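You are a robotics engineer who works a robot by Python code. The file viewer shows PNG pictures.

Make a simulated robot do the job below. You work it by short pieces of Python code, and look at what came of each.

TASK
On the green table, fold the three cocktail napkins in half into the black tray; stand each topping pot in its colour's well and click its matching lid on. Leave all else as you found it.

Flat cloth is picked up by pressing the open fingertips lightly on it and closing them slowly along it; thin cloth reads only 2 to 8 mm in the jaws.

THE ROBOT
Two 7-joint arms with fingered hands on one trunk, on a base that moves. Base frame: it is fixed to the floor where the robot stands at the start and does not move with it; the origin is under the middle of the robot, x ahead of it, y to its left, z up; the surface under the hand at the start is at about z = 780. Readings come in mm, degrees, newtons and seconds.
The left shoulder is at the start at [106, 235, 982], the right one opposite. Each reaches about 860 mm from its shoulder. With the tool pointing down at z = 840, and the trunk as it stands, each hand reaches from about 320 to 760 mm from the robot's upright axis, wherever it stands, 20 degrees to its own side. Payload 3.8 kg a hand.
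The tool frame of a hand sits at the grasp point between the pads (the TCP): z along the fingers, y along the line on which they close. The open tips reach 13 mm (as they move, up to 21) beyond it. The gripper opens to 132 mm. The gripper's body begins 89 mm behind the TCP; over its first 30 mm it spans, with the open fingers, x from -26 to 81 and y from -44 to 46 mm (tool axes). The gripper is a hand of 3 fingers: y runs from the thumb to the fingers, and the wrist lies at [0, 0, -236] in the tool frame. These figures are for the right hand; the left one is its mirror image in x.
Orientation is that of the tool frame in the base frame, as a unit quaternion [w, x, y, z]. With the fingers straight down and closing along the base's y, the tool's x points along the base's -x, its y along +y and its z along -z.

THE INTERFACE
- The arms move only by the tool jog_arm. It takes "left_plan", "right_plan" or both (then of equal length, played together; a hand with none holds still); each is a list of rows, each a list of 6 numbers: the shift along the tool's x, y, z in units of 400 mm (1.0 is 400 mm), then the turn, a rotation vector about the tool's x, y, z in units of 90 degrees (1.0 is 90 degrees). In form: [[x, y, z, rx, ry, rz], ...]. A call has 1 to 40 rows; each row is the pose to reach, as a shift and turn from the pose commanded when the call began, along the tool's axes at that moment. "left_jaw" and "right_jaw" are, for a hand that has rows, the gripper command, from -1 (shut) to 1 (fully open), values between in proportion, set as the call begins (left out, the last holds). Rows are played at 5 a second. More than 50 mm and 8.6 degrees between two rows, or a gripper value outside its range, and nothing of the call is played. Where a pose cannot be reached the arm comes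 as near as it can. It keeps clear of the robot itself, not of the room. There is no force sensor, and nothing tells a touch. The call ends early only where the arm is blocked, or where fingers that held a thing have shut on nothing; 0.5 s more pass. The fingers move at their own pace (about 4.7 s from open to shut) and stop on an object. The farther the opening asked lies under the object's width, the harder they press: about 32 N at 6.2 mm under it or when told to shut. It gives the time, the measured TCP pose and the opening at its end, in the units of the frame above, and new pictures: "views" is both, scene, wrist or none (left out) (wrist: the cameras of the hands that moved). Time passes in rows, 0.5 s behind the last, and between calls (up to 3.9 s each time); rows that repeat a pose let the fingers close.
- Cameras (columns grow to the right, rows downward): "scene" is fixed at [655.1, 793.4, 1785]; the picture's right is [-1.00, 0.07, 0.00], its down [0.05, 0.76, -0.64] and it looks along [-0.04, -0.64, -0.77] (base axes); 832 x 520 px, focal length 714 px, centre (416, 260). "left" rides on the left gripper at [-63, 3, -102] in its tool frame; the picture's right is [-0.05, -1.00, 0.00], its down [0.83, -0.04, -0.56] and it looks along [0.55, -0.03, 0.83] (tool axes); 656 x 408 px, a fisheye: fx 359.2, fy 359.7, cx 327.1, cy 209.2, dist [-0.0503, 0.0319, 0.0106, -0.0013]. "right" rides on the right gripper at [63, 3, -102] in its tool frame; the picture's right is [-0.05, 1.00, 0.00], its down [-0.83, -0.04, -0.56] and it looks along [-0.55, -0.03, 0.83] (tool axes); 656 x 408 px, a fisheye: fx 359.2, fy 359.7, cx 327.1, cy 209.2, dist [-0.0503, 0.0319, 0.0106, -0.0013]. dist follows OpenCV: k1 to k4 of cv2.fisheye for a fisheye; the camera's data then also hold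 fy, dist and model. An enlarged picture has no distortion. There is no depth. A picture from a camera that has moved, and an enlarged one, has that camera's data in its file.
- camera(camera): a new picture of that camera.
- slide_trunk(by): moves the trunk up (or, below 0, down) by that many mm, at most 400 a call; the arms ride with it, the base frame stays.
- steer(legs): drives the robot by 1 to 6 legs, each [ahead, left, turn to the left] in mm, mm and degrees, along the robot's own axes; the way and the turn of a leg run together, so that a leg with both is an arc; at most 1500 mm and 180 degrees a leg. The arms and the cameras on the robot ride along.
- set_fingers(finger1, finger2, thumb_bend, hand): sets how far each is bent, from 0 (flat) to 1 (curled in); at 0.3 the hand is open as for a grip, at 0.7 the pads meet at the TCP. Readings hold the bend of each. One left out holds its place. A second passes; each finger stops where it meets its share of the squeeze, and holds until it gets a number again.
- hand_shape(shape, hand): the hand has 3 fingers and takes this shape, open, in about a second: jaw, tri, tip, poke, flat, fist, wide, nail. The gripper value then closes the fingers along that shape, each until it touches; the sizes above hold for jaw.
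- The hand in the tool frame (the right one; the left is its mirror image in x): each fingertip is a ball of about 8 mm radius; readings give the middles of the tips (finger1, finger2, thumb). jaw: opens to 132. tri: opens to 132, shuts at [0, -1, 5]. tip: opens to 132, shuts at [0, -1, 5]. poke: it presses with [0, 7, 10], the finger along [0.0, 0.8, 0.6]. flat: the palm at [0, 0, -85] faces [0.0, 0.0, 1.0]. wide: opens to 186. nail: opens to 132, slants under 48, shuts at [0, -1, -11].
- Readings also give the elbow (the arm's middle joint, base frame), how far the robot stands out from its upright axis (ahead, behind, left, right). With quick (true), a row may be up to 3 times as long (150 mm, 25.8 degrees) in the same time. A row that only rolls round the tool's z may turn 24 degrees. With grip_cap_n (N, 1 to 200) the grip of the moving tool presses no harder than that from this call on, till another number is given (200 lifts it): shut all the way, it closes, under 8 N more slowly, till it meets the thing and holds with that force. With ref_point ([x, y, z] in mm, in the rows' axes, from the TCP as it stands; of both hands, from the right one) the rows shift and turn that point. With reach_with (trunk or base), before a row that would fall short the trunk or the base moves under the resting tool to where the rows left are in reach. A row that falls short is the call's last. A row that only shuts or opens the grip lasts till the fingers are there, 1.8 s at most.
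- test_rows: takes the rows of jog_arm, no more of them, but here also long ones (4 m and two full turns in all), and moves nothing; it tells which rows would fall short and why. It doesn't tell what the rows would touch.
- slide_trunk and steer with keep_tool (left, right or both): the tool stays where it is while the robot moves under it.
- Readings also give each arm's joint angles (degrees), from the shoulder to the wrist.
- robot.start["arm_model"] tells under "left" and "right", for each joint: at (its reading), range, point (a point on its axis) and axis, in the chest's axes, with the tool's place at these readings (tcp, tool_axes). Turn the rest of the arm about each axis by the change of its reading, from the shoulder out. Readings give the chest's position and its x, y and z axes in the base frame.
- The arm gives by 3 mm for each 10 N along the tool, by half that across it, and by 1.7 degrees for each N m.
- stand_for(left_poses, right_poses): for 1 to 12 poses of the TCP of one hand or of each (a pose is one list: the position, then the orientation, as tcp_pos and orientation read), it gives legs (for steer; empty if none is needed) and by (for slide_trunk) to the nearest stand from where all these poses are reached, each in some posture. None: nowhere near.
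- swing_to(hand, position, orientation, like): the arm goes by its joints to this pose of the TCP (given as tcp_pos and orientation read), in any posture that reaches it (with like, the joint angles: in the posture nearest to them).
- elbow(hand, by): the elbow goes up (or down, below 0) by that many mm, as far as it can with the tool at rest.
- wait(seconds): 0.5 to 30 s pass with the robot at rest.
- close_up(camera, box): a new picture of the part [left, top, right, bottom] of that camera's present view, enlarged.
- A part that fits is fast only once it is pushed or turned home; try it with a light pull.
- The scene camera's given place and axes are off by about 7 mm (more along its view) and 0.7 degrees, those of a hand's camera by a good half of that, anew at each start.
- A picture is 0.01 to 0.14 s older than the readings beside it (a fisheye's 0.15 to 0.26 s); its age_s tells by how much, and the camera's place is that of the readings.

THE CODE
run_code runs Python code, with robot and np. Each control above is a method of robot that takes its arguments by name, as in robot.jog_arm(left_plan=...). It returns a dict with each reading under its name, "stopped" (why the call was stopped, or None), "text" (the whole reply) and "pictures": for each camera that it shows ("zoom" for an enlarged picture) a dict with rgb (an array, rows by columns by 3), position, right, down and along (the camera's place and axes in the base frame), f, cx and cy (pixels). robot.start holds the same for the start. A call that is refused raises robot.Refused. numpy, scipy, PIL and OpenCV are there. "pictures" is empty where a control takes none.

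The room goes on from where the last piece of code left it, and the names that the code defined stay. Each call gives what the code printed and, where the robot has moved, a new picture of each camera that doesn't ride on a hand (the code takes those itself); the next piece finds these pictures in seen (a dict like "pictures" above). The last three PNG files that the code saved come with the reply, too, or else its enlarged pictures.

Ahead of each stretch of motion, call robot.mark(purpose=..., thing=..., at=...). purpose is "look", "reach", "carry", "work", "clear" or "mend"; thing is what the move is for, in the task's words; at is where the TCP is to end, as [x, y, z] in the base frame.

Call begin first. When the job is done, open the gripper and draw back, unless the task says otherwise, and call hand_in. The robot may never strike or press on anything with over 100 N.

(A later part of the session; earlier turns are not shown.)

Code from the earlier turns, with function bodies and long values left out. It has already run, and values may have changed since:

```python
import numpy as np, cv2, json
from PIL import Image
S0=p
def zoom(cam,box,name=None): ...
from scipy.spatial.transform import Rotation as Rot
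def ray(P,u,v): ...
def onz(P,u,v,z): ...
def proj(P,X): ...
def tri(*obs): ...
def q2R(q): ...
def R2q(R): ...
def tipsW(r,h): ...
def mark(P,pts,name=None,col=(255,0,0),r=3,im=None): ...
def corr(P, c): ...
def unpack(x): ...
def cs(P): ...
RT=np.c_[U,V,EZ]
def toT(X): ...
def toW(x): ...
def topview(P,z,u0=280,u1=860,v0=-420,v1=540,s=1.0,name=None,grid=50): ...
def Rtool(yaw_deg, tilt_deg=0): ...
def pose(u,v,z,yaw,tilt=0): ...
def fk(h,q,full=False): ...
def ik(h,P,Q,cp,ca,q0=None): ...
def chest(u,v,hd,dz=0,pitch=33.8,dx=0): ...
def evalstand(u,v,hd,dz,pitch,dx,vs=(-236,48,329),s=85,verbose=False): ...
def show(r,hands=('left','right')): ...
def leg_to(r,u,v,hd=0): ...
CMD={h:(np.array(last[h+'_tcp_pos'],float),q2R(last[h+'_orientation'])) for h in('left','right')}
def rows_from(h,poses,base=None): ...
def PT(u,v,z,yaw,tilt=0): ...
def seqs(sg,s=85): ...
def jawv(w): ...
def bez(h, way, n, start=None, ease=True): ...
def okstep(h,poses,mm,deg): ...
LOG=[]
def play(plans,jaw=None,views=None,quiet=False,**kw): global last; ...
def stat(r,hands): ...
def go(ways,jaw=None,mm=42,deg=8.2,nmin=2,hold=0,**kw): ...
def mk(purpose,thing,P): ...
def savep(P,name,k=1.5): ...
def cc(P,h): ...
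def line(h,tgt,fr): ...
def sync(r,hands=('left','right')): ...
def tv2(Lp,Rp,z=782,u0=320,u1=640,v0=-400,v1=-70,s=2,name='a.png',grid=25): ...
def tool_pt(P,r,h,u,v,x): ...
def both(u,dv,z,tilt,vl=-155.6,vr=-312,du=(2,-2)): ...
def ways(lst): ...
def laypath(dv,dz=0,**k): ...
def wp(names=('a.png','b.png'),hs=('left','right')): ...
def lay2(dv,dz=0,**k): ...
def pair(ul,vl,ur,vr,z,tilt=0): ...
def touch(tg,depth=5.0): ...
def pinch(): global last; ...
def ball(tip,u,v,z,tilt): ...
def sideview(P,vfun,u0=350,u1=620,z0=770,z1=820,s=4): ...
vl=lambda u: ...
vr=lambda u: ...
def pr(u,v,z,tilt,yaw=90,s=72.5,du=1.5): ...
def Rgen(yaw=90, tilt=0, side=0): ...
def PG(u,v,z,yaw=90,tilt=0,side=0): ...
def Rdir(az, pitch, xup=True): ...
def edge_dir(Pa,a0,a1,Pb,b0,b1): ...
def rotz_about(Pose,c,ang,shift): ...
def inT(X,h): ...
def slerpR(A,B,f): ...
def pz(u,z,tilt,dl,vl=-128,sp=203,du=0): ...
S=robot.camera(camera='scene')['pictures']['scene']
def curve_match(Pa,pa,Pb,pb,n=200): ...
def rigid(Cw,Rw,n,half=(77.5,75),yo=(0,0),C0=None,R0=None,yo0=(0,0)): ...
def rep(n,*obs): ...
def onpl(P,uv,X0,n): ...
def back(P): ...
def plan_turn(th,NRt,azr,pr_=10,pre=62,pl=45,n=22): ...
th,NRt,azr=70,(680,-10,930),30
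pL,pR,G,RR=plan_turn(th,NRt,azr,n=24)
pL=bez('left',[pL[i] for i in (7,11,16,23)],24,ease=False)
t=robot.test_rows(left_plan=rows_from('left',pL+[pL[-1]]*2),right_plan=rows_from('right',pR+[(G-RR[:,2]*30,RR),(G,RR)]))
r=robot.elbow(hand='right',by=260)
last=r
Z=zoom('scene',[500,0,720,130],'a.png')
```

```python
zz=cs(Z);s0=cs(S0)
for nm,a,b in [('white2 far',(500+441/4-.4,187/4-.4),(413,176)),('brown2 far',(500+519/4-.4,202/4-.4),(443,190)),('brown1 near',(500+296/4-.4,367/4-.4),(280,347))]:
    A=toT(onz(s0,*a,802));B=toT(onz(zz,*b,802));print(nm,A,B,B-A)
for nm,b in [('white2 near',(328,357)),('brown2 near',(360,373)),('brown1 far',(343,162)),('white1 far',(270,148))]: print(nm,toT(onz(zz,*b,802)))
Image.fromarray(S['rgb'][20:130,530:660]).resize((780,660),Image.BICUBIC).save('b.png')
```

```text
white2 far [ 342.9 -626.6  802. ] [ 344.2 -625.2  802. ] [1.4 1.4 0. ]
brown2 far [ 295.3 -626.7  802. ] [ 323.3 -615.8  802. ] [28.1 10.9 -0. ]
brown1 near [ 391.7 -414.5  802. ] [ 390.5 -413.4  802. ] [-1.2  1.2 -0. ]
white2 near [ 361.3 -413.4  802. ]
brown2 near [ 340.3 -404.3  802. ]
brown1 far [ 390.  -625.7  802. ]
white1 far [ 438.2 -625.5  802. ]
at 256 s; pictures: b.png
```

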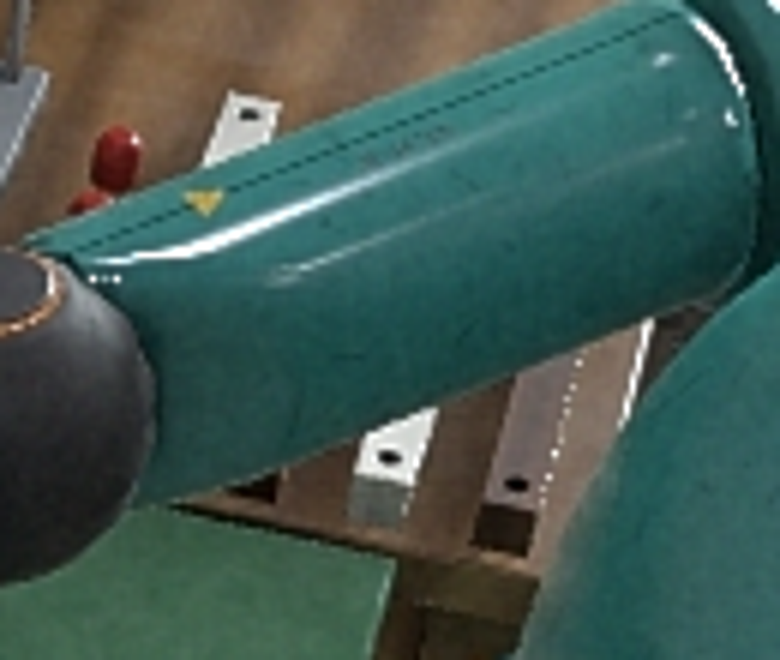

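```python
print(toT(r['left_tcp_pos']))
Lend=pL[-1];Pp=G-RR[:,2]*66
pL2=bez('left',[Lend],12);pR2=bez('right',[(Pp,RR)],12)
t=robot.test_rows(left_plan=rows_from('left',pL2+[pL2[-1]]*2),right_plan=rows_from('right',pR2+[(G-RR[:,2]*30,RR),(G,RR)]));print(okstep('left',pL2,45,8.5),t['text'][:300])
if t['text'].startswith('every') and okstep('left',pL2,45,8.5):
    mk('mend','yellow napkin',G)
    r=play({'left':pL2+[pL2[-1]]*2,'right':pR2+[pR2[-1]]*2});print(toT(r['left_elbow']),toT(r['right_elbow']))
    if r['stopped']: sync(r)
    Lp,Rp=wp();Cn=toW(NRt)
    c=proj(cs(S0),Cn)[0];Zs=zoom('scene',[int(c[0])-60,max(0,int(c[1])-60),int(c[0])+60,int(c[1])+40],'c.png')
    print(proj(cc(Rp,'r'),Cn)*1.5,proj(cc(Lp,'l'),Cn)*1.5,proj(cs(Zs),Cn))
```

```text
[ 666.1  -27.4 1115. ]
True every row is in reach
left fingertips at the last pose, as now bent (base frame): [[620.0, -281.0, 1108.0], [637.0, -298.0, 1105.0], [628.0, -290.0, 1112.0]]
right fingertips at the last pose, as now bent (base frame): [[637.0, -242.0, 930.0], [641.0, -242.0, 954.0], [645.0, -302.0, 942.0]]
t259.9 left T [ 691.3  -24.5 1111.8] err [-1.5  0.6 -0.2] ang [-0.1 -0.2 -0.3] w 0.0 tips [[-12.2, 1.7, 4.1], [11.9, 4.7, 5.8], [0.2, 2.0, -0.8]] q [149.7, 3.8, -108.6, 29.1, -82.3, 115.9, 110.3]
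t259.9 right T [636.4 -36.9 954.6] err [-0.6  0.2  0.3] ang [-0.3  0.1 -0.1] w 44.0 tips [[12.8, 30.5, 5.0], [-12.3, 30.2, 5.0], [0.6, -30.1, 3.7]] q [87.4, 61.2, -74.7, 139.2, -8.9, -67.9, -0.2]
[ 438.7   39.6 1230.1] [ 449.2 -450.4 1024.9]
[[493.2 152.2]] [[233.5 109.3]] [[416.8 314.4]]
at 261 s; pictures: scene, a.png, b.png, c.png
```

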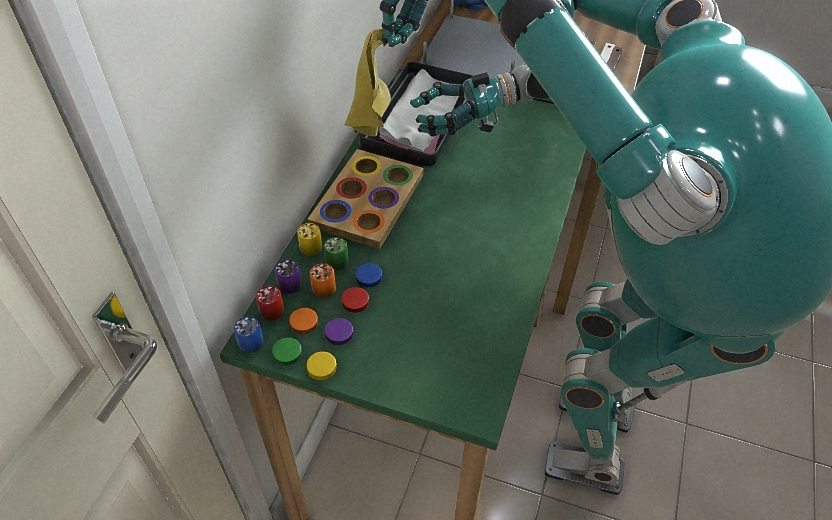

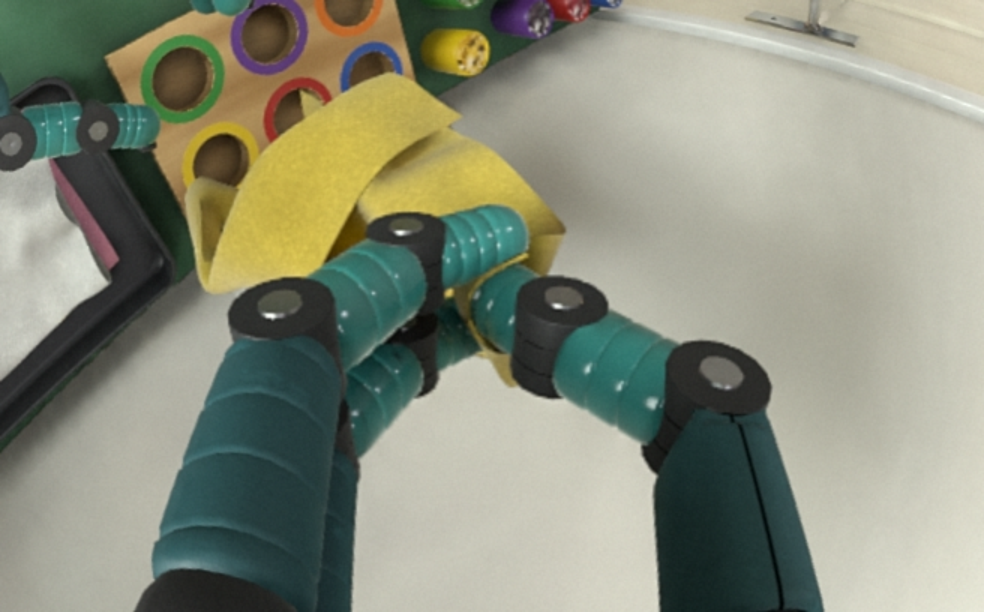

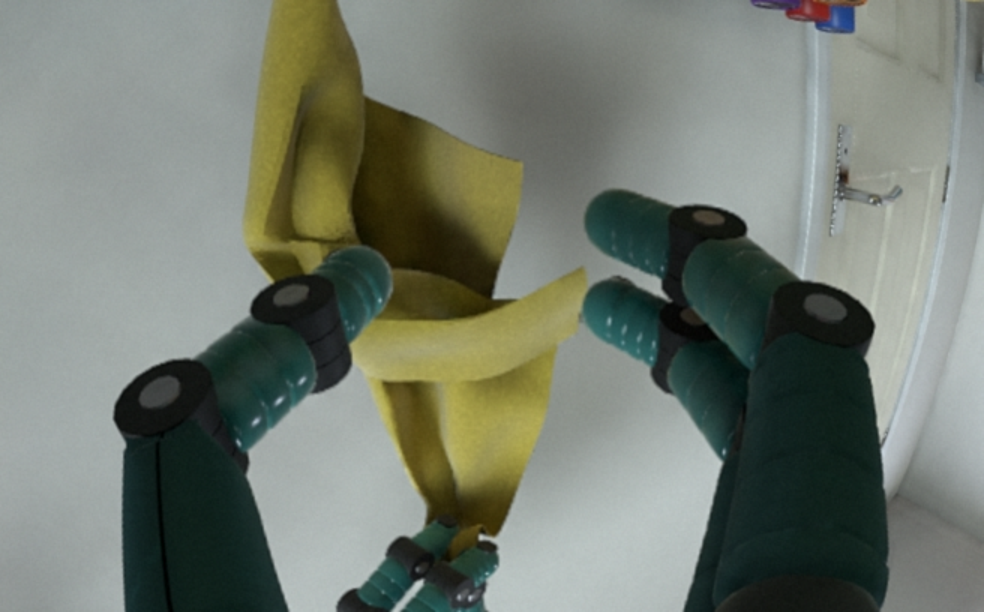

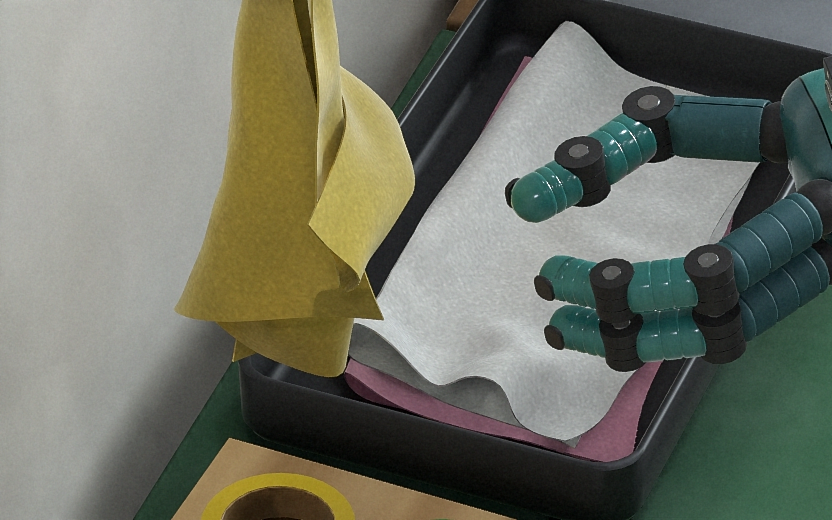

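```python
zs=cs(Zs);rp=cc(Rp,'r');lp=cc(Lp,'l')
X,e=tri((zs,384,319),(rp,522/1.5,162/1.5),(lp,302/1.5,91/1.5));print(toT(X),e,inT(X,'right'))
X,e=tri((zs,384,319),(rp,522/1.5,162/1.5));print(toT(X),e,inT(X,'right'))
for o in curve_match(zs,[(350,318),(310,319),(260,320),(200,320)],rp,np.array([(522,162),(495,155),(460,140),(415,117),(366,95),(300,60)])/1.5): print('edge',o)
for o in curve_match(zs,[(375,300),(366,275)],rp,np.array([(522,162),(521,195),(512,235),(500,270),(492,298)])/1.5): print('hem',o)
T_=tipsW(last,'right')
for i,uv in enumerate([(566,328),(557,277),(535,197)]):
    for j in range(3):
        o,d=ray(zs,*uv);dd=toT(o+d*((T_[j]-o)@d)-T_[j])
        if np.linalg.norm(dd)<10: print(i,j,dd)
Zl=zoom('left',[280,120,400,270],'a.png')
```

```text
[687.9  13.1 940.4] [4.5, 8.2, 8.7] [ 1.9 17.6 71.1]
[687.3   4.1 935.7] [0.7, 0.7] [ 7.4 10.1 66.9]
edge [(array([700.,   6., 935.]), -0.0)]
edge [(array([712.,  13., 937.]), -0.0)]
edge [(array([728.,  22., 939.]), -0.1)]
edge [(array([747.,  32., 941.]), -0.0)]
hem [(array([690.,   5., 945.]), -0.1)]
hem [(array([693.,   5., 955.]), -0.2)]
0 0 [-0.8  0.3 -0.7]
1 1 [-1.9  0.7 -1.6]
2 2 [-1.7 -0.  -0.7]
at 265 s; pictures: a.png
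```

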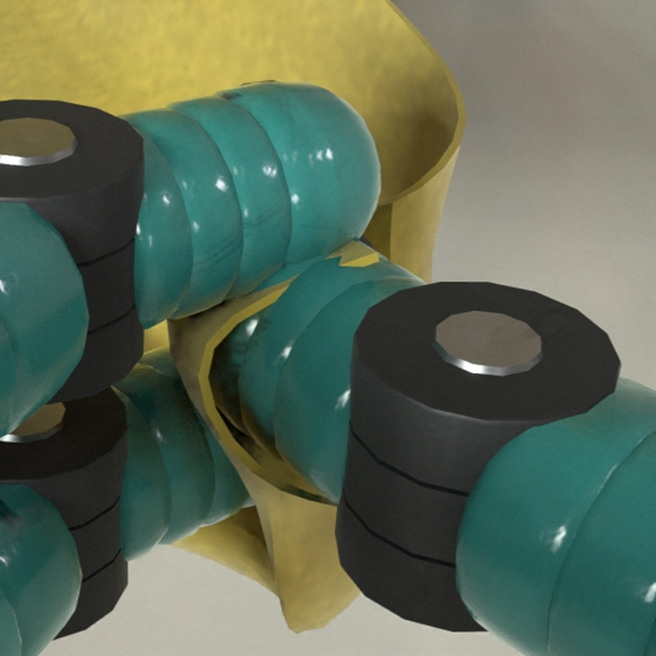

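```python
Zs=zoom('scene',[int(c[0])-60,max(0,int(c[1])-60),int(c[0])+60,int(c[1])+40],'c.png');Zr=zoom('right',[230,40,420,230],'a.png');Zl=zoom('left',[120,0,300,160],'b.png')
```

```text
at 270 s; pictures: c.png, a.png, b.png
```

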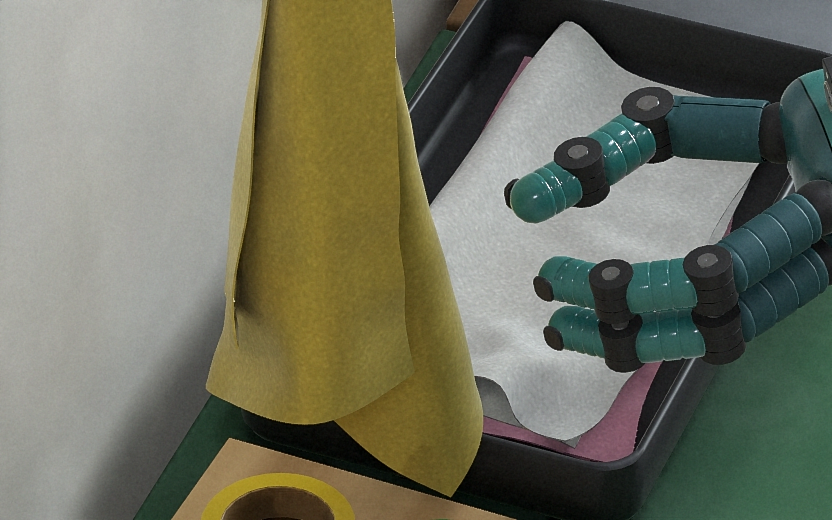

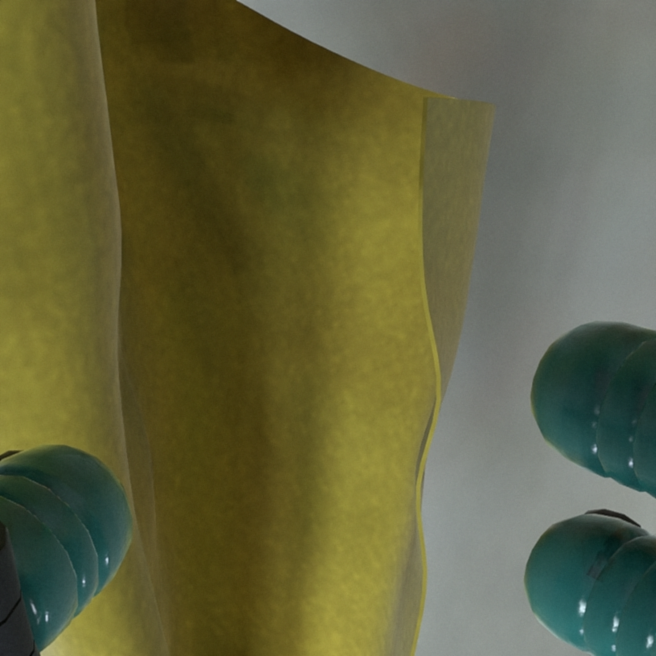

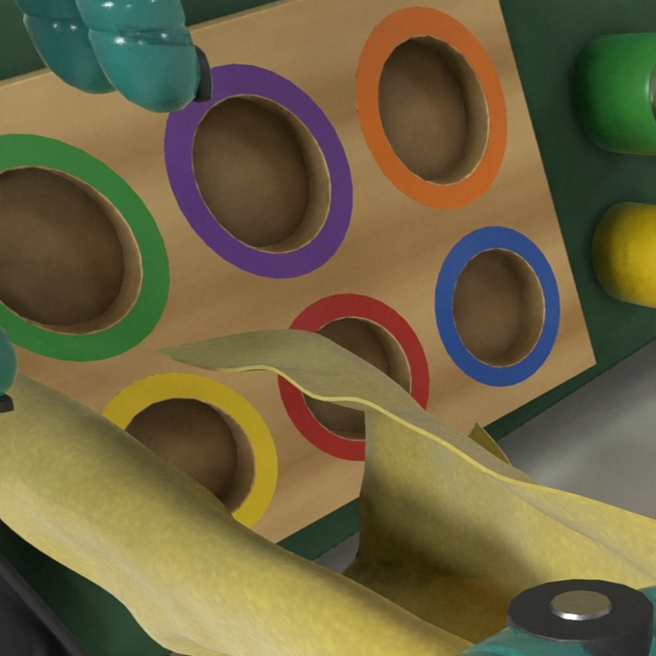

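```python
X,e=tri((cs(Zs),412,376),(cc(Zr,'r'),425,98),(cc(Zl,'l'),160,352));print(toT(X),e,inT(X,'right'),np.linalg.norm(X-last['left_tcp_pos']))
Zs5=zoom('scene',[335,10,435,160],'c.png');Zr5=zoom('right',[220,200,400,400],'a.png');Zl5=zoom('left',[180,40,420,280],'b.png')
```

```text
[679.1  -5.7 908.7] [3.1, 8.6, 9.7] [36.1  5.7 59.8] 204.3432984009329
at 275 s; pictures: c.png, a.png, b.png
```

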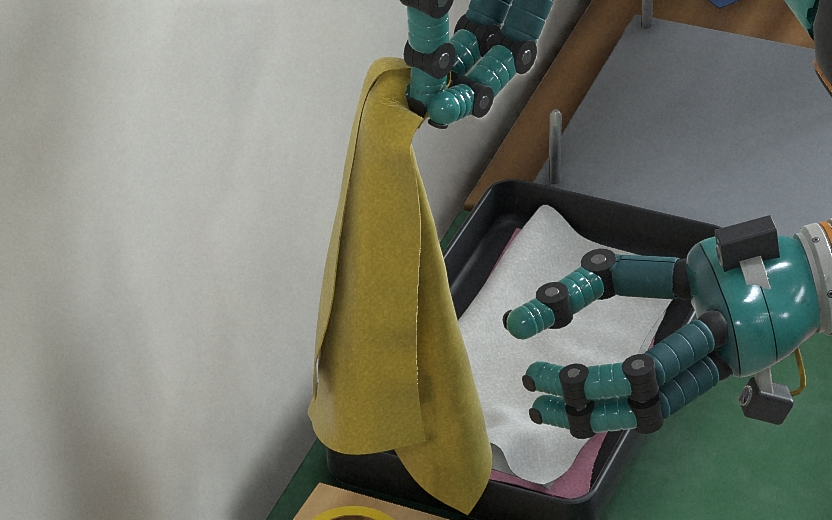

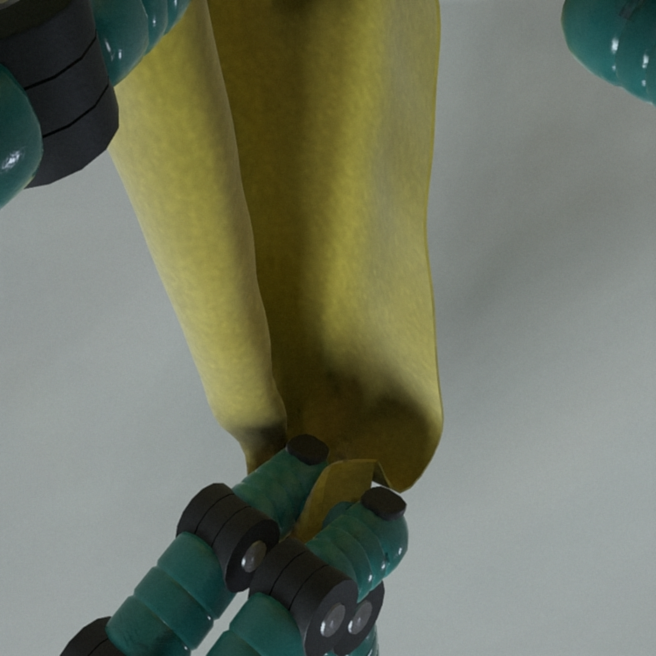

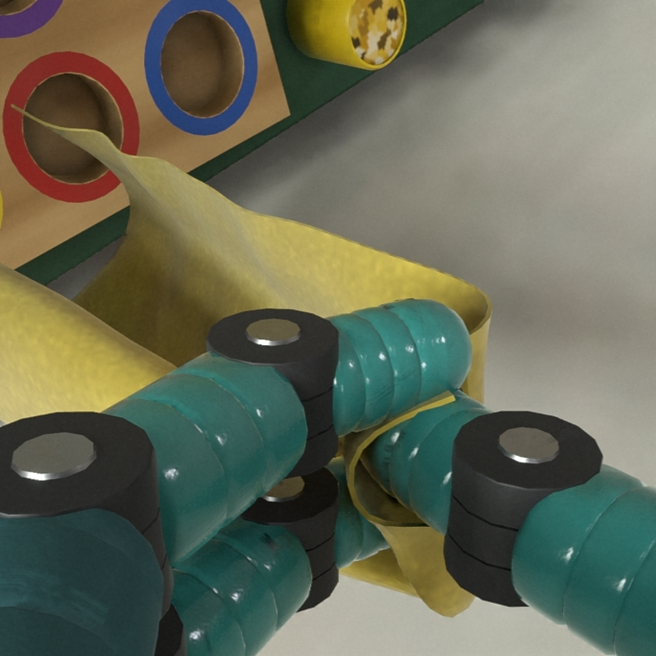

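```python
Za=zoom('scene',[360,20,410,65],'c.png');Zb=zoom('right',[270,310,350,390],'a.png');Zc=zoom('left',[280,130,410,280],'b.png')
```

```text
at 280 s; pictures: c.png, a.png, b.png
```

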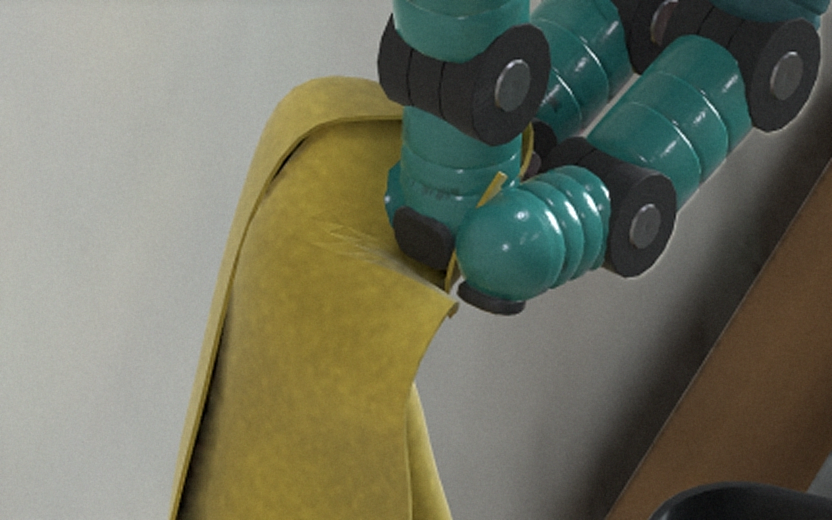

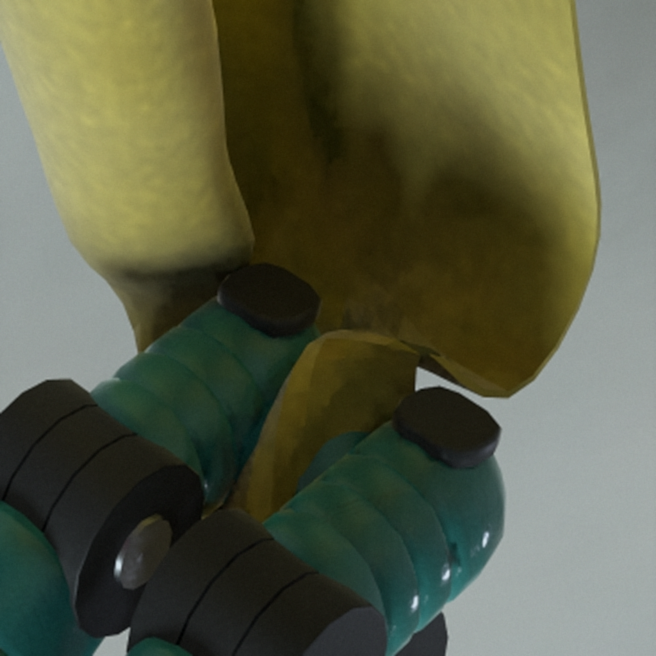

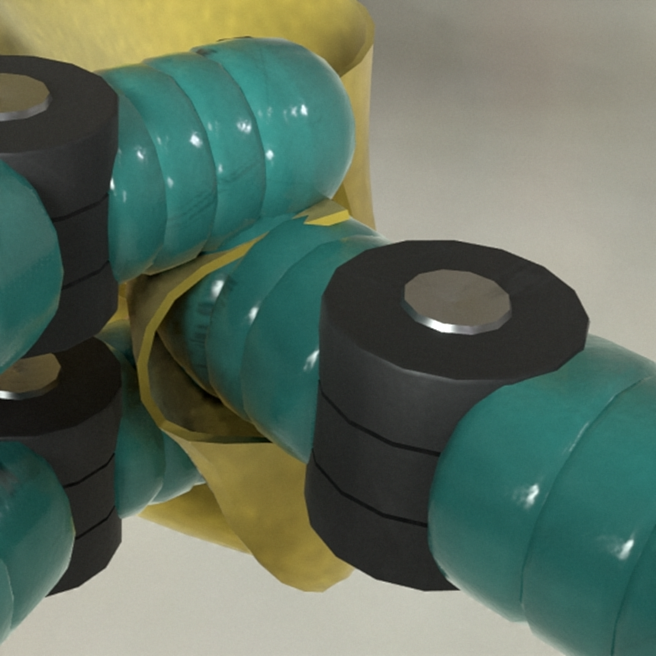

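```python
Zs=zoom('scene',[360,95,440,160],'c.png');Zr=zoom('right',[230,40,420,230],'a.png');Zl=zoom('left',[120,0,300,160],'b.png')
```

```text
at 285 s; pictures: c.png, a.png, b.png
```

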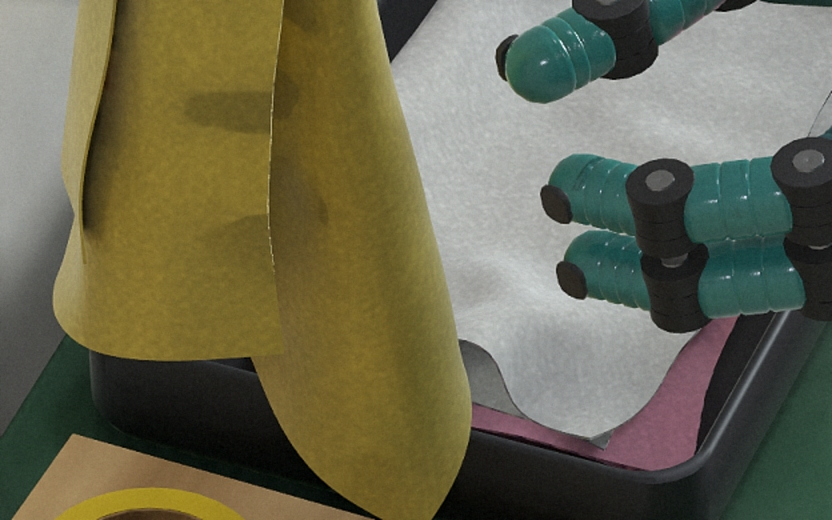

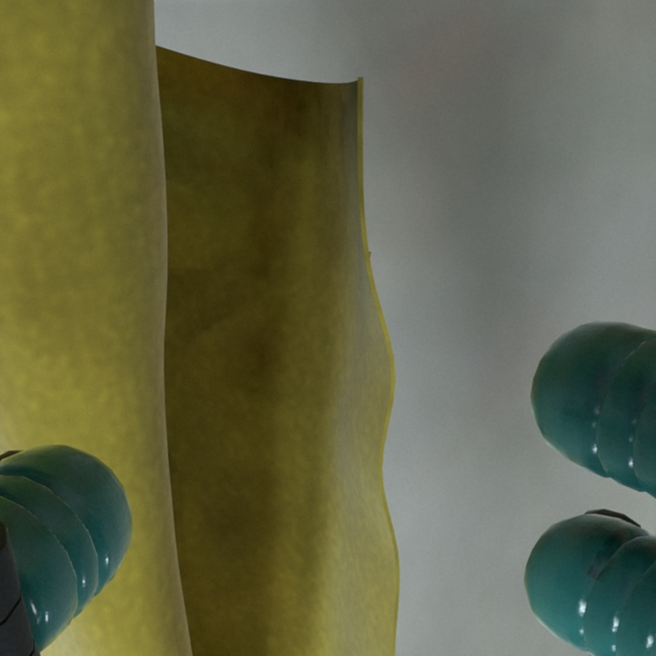

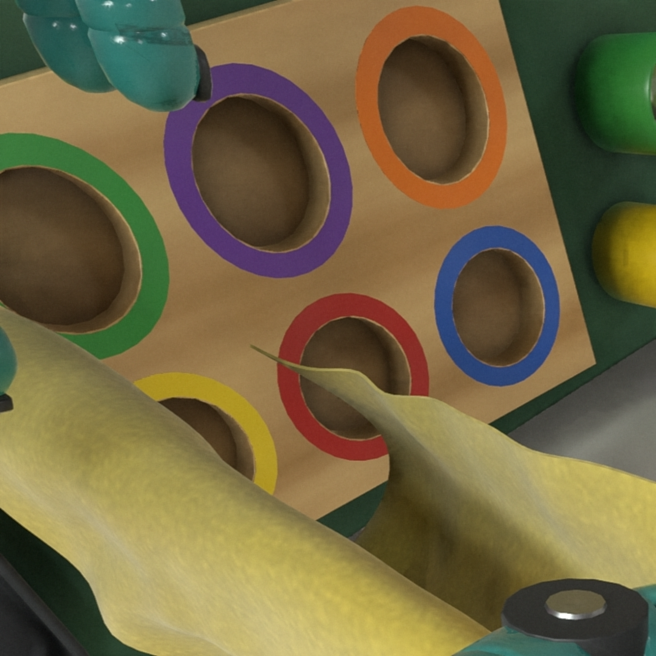

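```python
X,e=tri((cs(Zs),284,354),(cc(Zr,'r'),359,77),(cc(Zl,'l'),251,345));print(toT(X),e,inT(X,'right'))
X,e=tri((cs(Zs),284,354),(cc(Zr,'r'),359,77));print(toT(X),e,inT(X,'right'))
ims=[];SS=[]
for i in range(6):
    a=zoom('scene',[360,95,440,160]);b=zoom('right',[230,40,420,230]);SS.append((a,b))
    ims.append((a['rgb'][240:480,160:480],b['rgb'][0:240,240:560]))
Image.fromarray(np.vstack([np.hstack([x[0] for x in ims[:3]]),np.hstack([x[1] for x in ims[:3]]),np.hstack([x[0] for x in ims[3:]]),np.hstack([x[1] for x in ims[3:]])])).save('a.png')
```

```text
[693.4   5.4 906.8] [1.6, 3.1, 2.3] [34.8  8.1 77.8]
[694.9   4.5 906.5] [2.1, 2.1] [35.   6.7 78.7]
at 285 s; pictures: a.png
```

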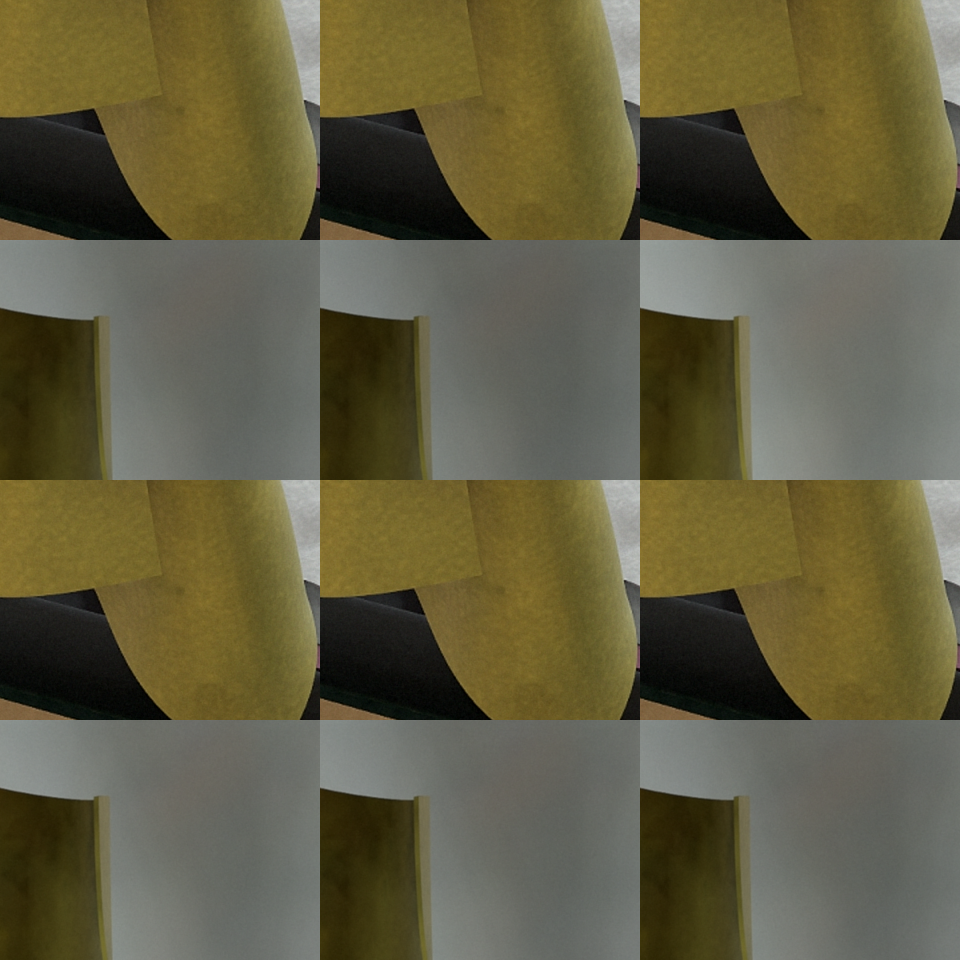

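```python
Zs,Zr=SS[-1];Zl=zoom('left',[100,0,320,200]);Lp,Rp=wp(('b.png','c.png'))
X,e=tri((cs(Zs),322,335),(cc(Zr,'r'),337,76));print(toT(X),e,inT(X,'right'),proj(cc(Zl,'l'),X))
CX=X
Sf=cs(zoom('scene',[330,70,450,170]))
ims=[topview(P,922,u0=620,u1=780,v0=-90,v1=70,s=2.5,grid=20) for P in (Sf,cc(Rp,'r'),cc(Lp,'l'))]
im=Image.new('RGB',(1200,400))
for i,a in enumerate(ims): im.paste(a,(400*i,0))
im.save('a.png')
```

```text
[688.2  -3.7 907. ] [1.4, 1.4] [36.2  2.9 68.9] [[249.3 313.7]]
at 285 s; pictures: b.png, c.png, a.png
```

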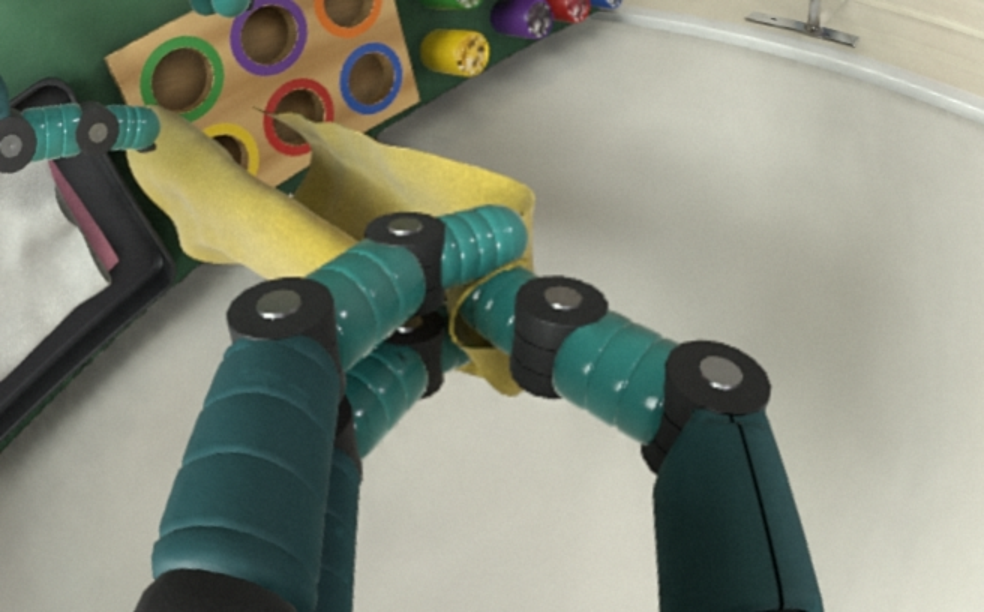

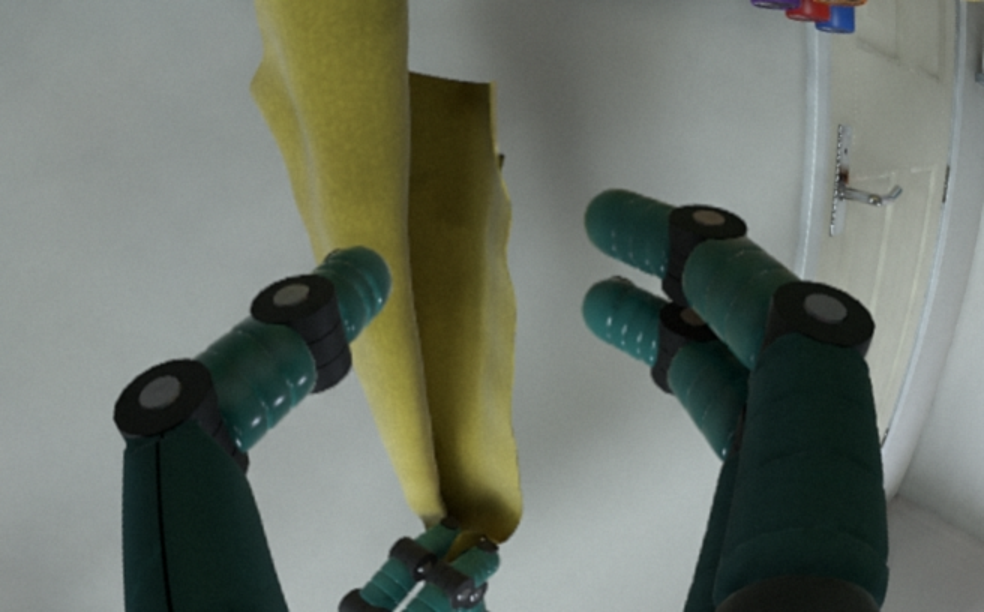

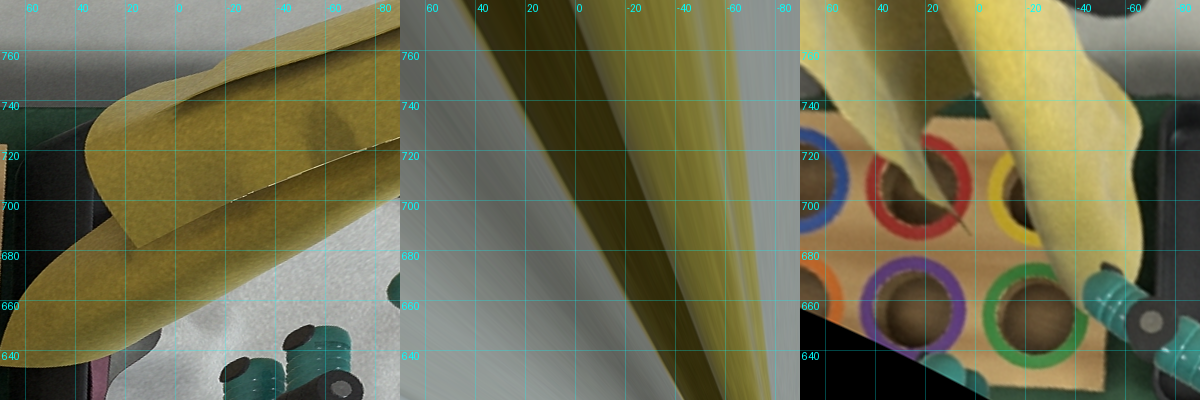

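```python
RR=Rdir(17,10,False);Gp=toW([703,4.5,922.5]);G=Gp-RR[:,2]*5
w=[(G-RR[:,2]*38+RR[:,1]*-3,RR),(G,RR)]
t=robot.test_rows(right_plan=rows_from('right',bez('right',w,8)));print(t['text'][:200])
if t['text'].startswith('every'):
    mk('mend','yellow napkin',G)
    r=play({'right':bez('right',w,9)},jaw={'right':20});print(toT(r['right_elbow']))
    Zr=zoom('right',[230,80,420,270],'a.png');Zs=zoom('scene',[360,95,440,160],'c.png')
```

```text
every row is in reach
right fingertips at the last pose, as now bent (base frame): [[651.0, -237.0, 911.0], [655.0, -238.0, 934.0], [646.0, -298.0, 923.0]]
t287.5 right T [698.4   3.7 923.7] err [0.1 0.6 0.3] ang [-0. -0.  0.] w 19.8 tips [[12.8, 17.7, 4.4], [-11.5, 17.8, 4.7], [-0.2, -19.3, 4.0]] q [88.6, 42.8, -75.2, 121.1, -11.1, -80.1, -0.3]
[ 485.7 -362.3  983. ]
at 288 s; pictures: scene, a.png, c.png
```

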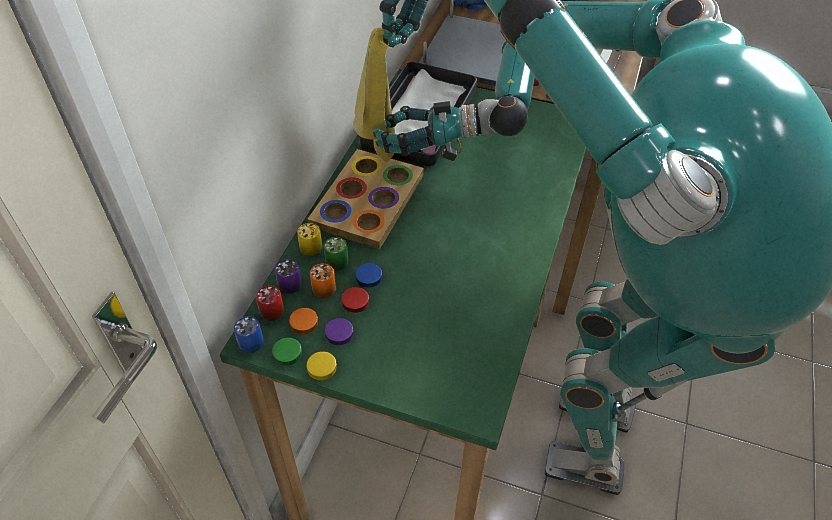

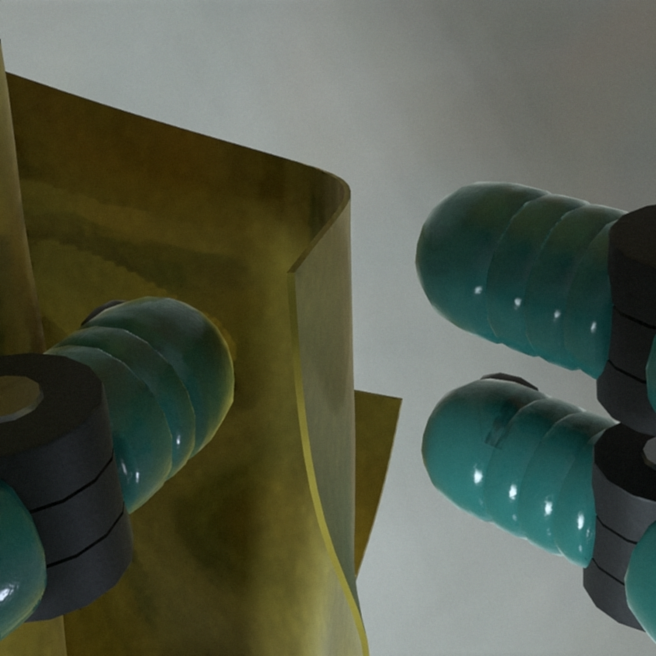

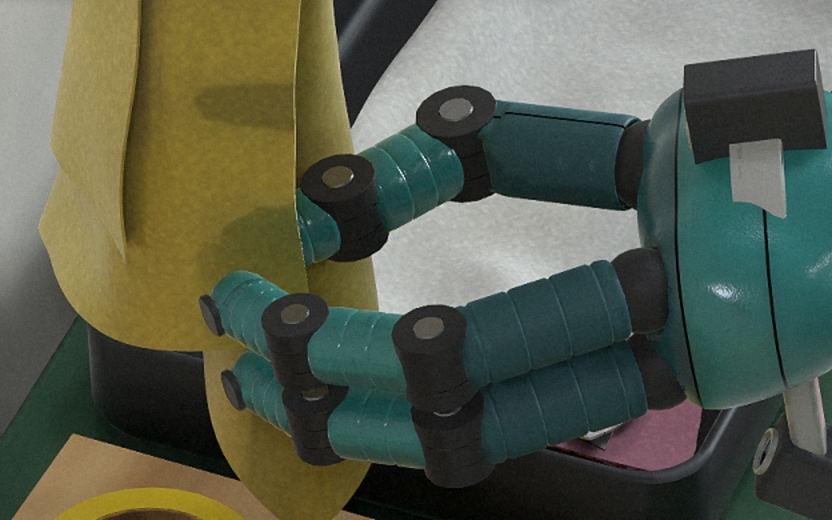

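```python
r=play({'right':[CMD['right']]*3},jaw={'right':0})
if r['stopped']: sync(r,['right'])
Zr=zoom('right',[230,80,420,270],'a.png');Zs=zoom('scene',[360,95,440,160],'c.png')
def RLs(pitch,tilt=0):
    return RT@Rot.from_euler('y',-tilt,degrees=True).as_matrix()@RT.T@Rdir(-90,pitch,False)
print(np.linalg.norm(CMD['left'][0]-CMD['right'][0]))
RLf=RLs(40,20);RRf=Rtool(90,25)
print(np.degrees(Rot.from_matrix(RLf@CMD['left'][1].T).magnitude()),RT.T@Rot.from_matrix(RLf@CMD['left'][1].T).as_rotvec(),RT.T@Rot.from_matrix(RRf@CMD['right'][1].T).as_rotvec())
wl=[(toW([640,-45,1105]),slerpR(CMD['left'][1],RLf,.45)),(toW([570,-120,1065]),RLf)]
wr=[(toW([645,-165,985]),slerpR(CMD['right'][1],RRf,.45)),(toW([570,-320,1065]),RRf)]
pL=bez('left',wl,24);pR=bez('right',wr,24)
print([round(float(np.linalg.norm(a[0]-b[0]))) for a,b in zip(pL,pR)],okstep('left',pL,45,8.4),okstep('right',pR,45,8.4))
t=robot.test_rows(left_plan=rows_from('left',pL),right_plan=rows_from('right',pR));print(t['text'].split('\nleft fing')[0][:700])
```

```text
t289.4 right T [698.2   3.3 924. ] err [-0.1  0.2  0.6] ang [-0.1  0.1 -0.1] w 0.0 tips [[12.1, -2.4, 3.1], [-12.0, 2.7, 6.5], [0.0, -2.1, 2.8]] q [88.6, 42.8, -75.2, 121.1, -11.0, -80.2, -0.4]
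190.75614181853976
137.3697738489205 [-1.6  0.2  1.7] [-1.4  0.5  0.7]
[187, 184, 180, 176, 172, 168, 166, 164, 163, 163, 165, 167, 169, 172, 175, 177, 180, 183, 186, 189, 192, 195, 198, 200] True True
left hand would fall short: row 17, 18, 19, 20, 21, 22, 23, 24 (row 17: joint 1, 7 at its end (1 is at the shoulder); short by 9.0 mm and 5.0 degrees; another posture of the arm reaches the last pose; with reach_with the robot looks for a place from which the rows are in reach)
at 291 s; pictures: scene, a.png, c.png
```

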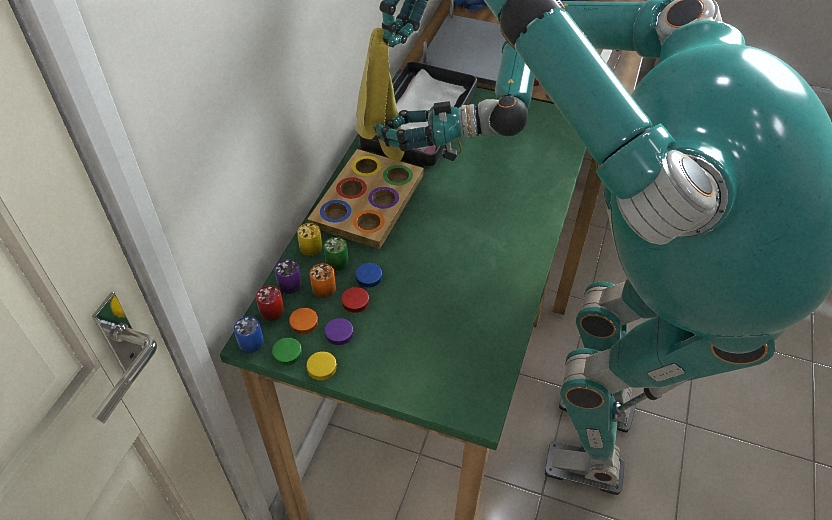

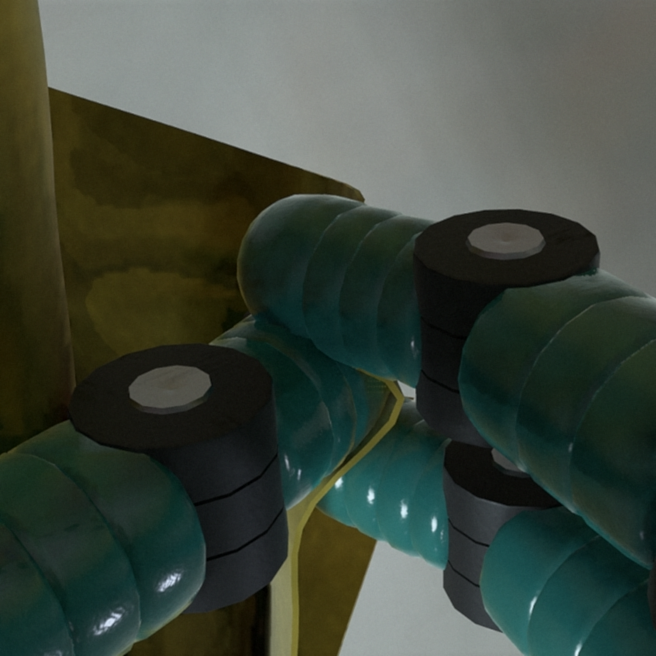

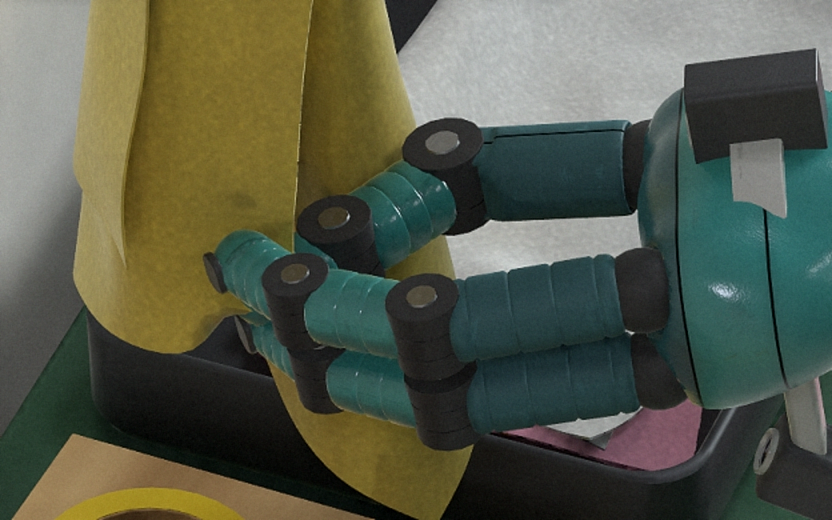

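```python
def Rroll(az,p,roll): return Rdir(az,p,False)@Rot.from_euler('z',roll,degrees=True).as_matrix()
R_=RT.T@CMD['left'][1];print(np.round(R_,2))
# roll of the present pose relative to x-down
D=Rdir(70,45,False).T@CMD['left'][1];print(np.degrees(np.arctan2(D[1,0],D[0,0])))
ok=[]
for tl in (15,):
  RLf=RLs(40,tl)
  for az1,p1,ro1,az2,p2,ro2 in [(10,15,-70,-45,0,-35),(10,0,-70,-50,-10,-35),(0,15,-70,-60,10,-35),(10,25,-70,-55,20,-35),(0,0,-70,-70,0,-35),(0,-10,-70,-70,-15,-30),(10,30,-70,-50,30,-40),(0,10,-80,-75,10,-45)]:
    sg=np.sign(np.arctan2(D[1,0],D[0,0]))*-1
    wl=[(toW([670,-45,1105]),Rroll(az1,p1,ro1*sg)),(toW([630,-85,1085]),Rroll(az2,p2,ro2*sg)),(toW([570,-120,1065]),RLf)]
    for n in range(20,41):
        pL=bez('left',wl,n,ease=False)
        if okstep('left',pL,45,8.4): break
    t=robot.test_rows(left_plan=rows_from('left',pL));print((az1,p1,ro1,az2,p2,ro2),n,t['text'].split('\nleft fing')[0][:200])
```

```text
[[ 0.9 -0.2  0.2]
 [-0.3 -0.7  0.7]
 [-0.  -0.7 -0.7]]
-89.99999999999999
(10, 15, -70, -45, 0, -35) 28 left hand would fall short: row 16, 17, 18, 19, 20, 21, 22, 23 (row 16: joint 1, 5 at its end (1 is at the shoulder); short by 10.0 mm and 11.0 degrees; another posture of the arm reaches the last pos
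(10, 0, -70, -50, -10, -35) 28 left hand would fall short: row 15, 16, 17, 18, 19, 20, 21, 22, 23 (row 15: joint 1, 5 at its end (1 is at the shoulder); short by 6.0 mm and 7.0 degrees; another posture of the arm reaches the last p
(0, 15, -70, -60, 10, -35) 28 left hand would fall short: row 23 (row 23: joint 5 at its end (1 is at the shoulder); short by 8.0 mm and 320.0 degrees; another posture of the arm reaches the last pose; with reach_with the robot lo
(10, 25, -70, -55, 20, -35) 28 left hand would fall short: row 23 (row 23: joint 3, 6 at its end (1 is at the shoulder); short by 3.0 mm and 149.0 degrees; another posture of the arm reaches the last pose; with reach_with the robot
(0, 0, -70, -70, 0, -35) 29 left hand would fall short: row 14, 15, 16, 17, 18, 19, 20, 21, 22, 23 (row 14: joint 1, 5 at its end (1 is at the shoulder); short by 2.0 mm and 3.0 degrees; another posture of the arm reaches the la
(0, -10, -70, -70, -15, -30) 29 left hand would fall short: row 15, 16, 17, 18, 19, 20, 21, 22, 23 (row 15: joint 1, 3, 5 at its end (1 is at the shoulder); short by 5.0 mm and 9.0 degrees; another posture of the arm reaches the las
(10, 30, -70, -50, 30, -40) 28 left hand would fall short: row 23, 24, 25, 26, 27, 28 (row 23: joint 3, 6 at its end (1 is at the shoulder); short by 4.0 mm and 138.0 degrees; another posture of the arm reaches the last pose; with 
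(0, 10, -80, -75, 10, -45) 29 left hand would fall short: row 14, 15, 16, 17, 18, 19, 20, 21, 22, 23, 24 (row 14: joint 5 at its end (1 is at the shoulder); short by 4.0 mm and 7.0 degrees; another posture of the arm reaches the l
at 291 s; pictures: scene
```

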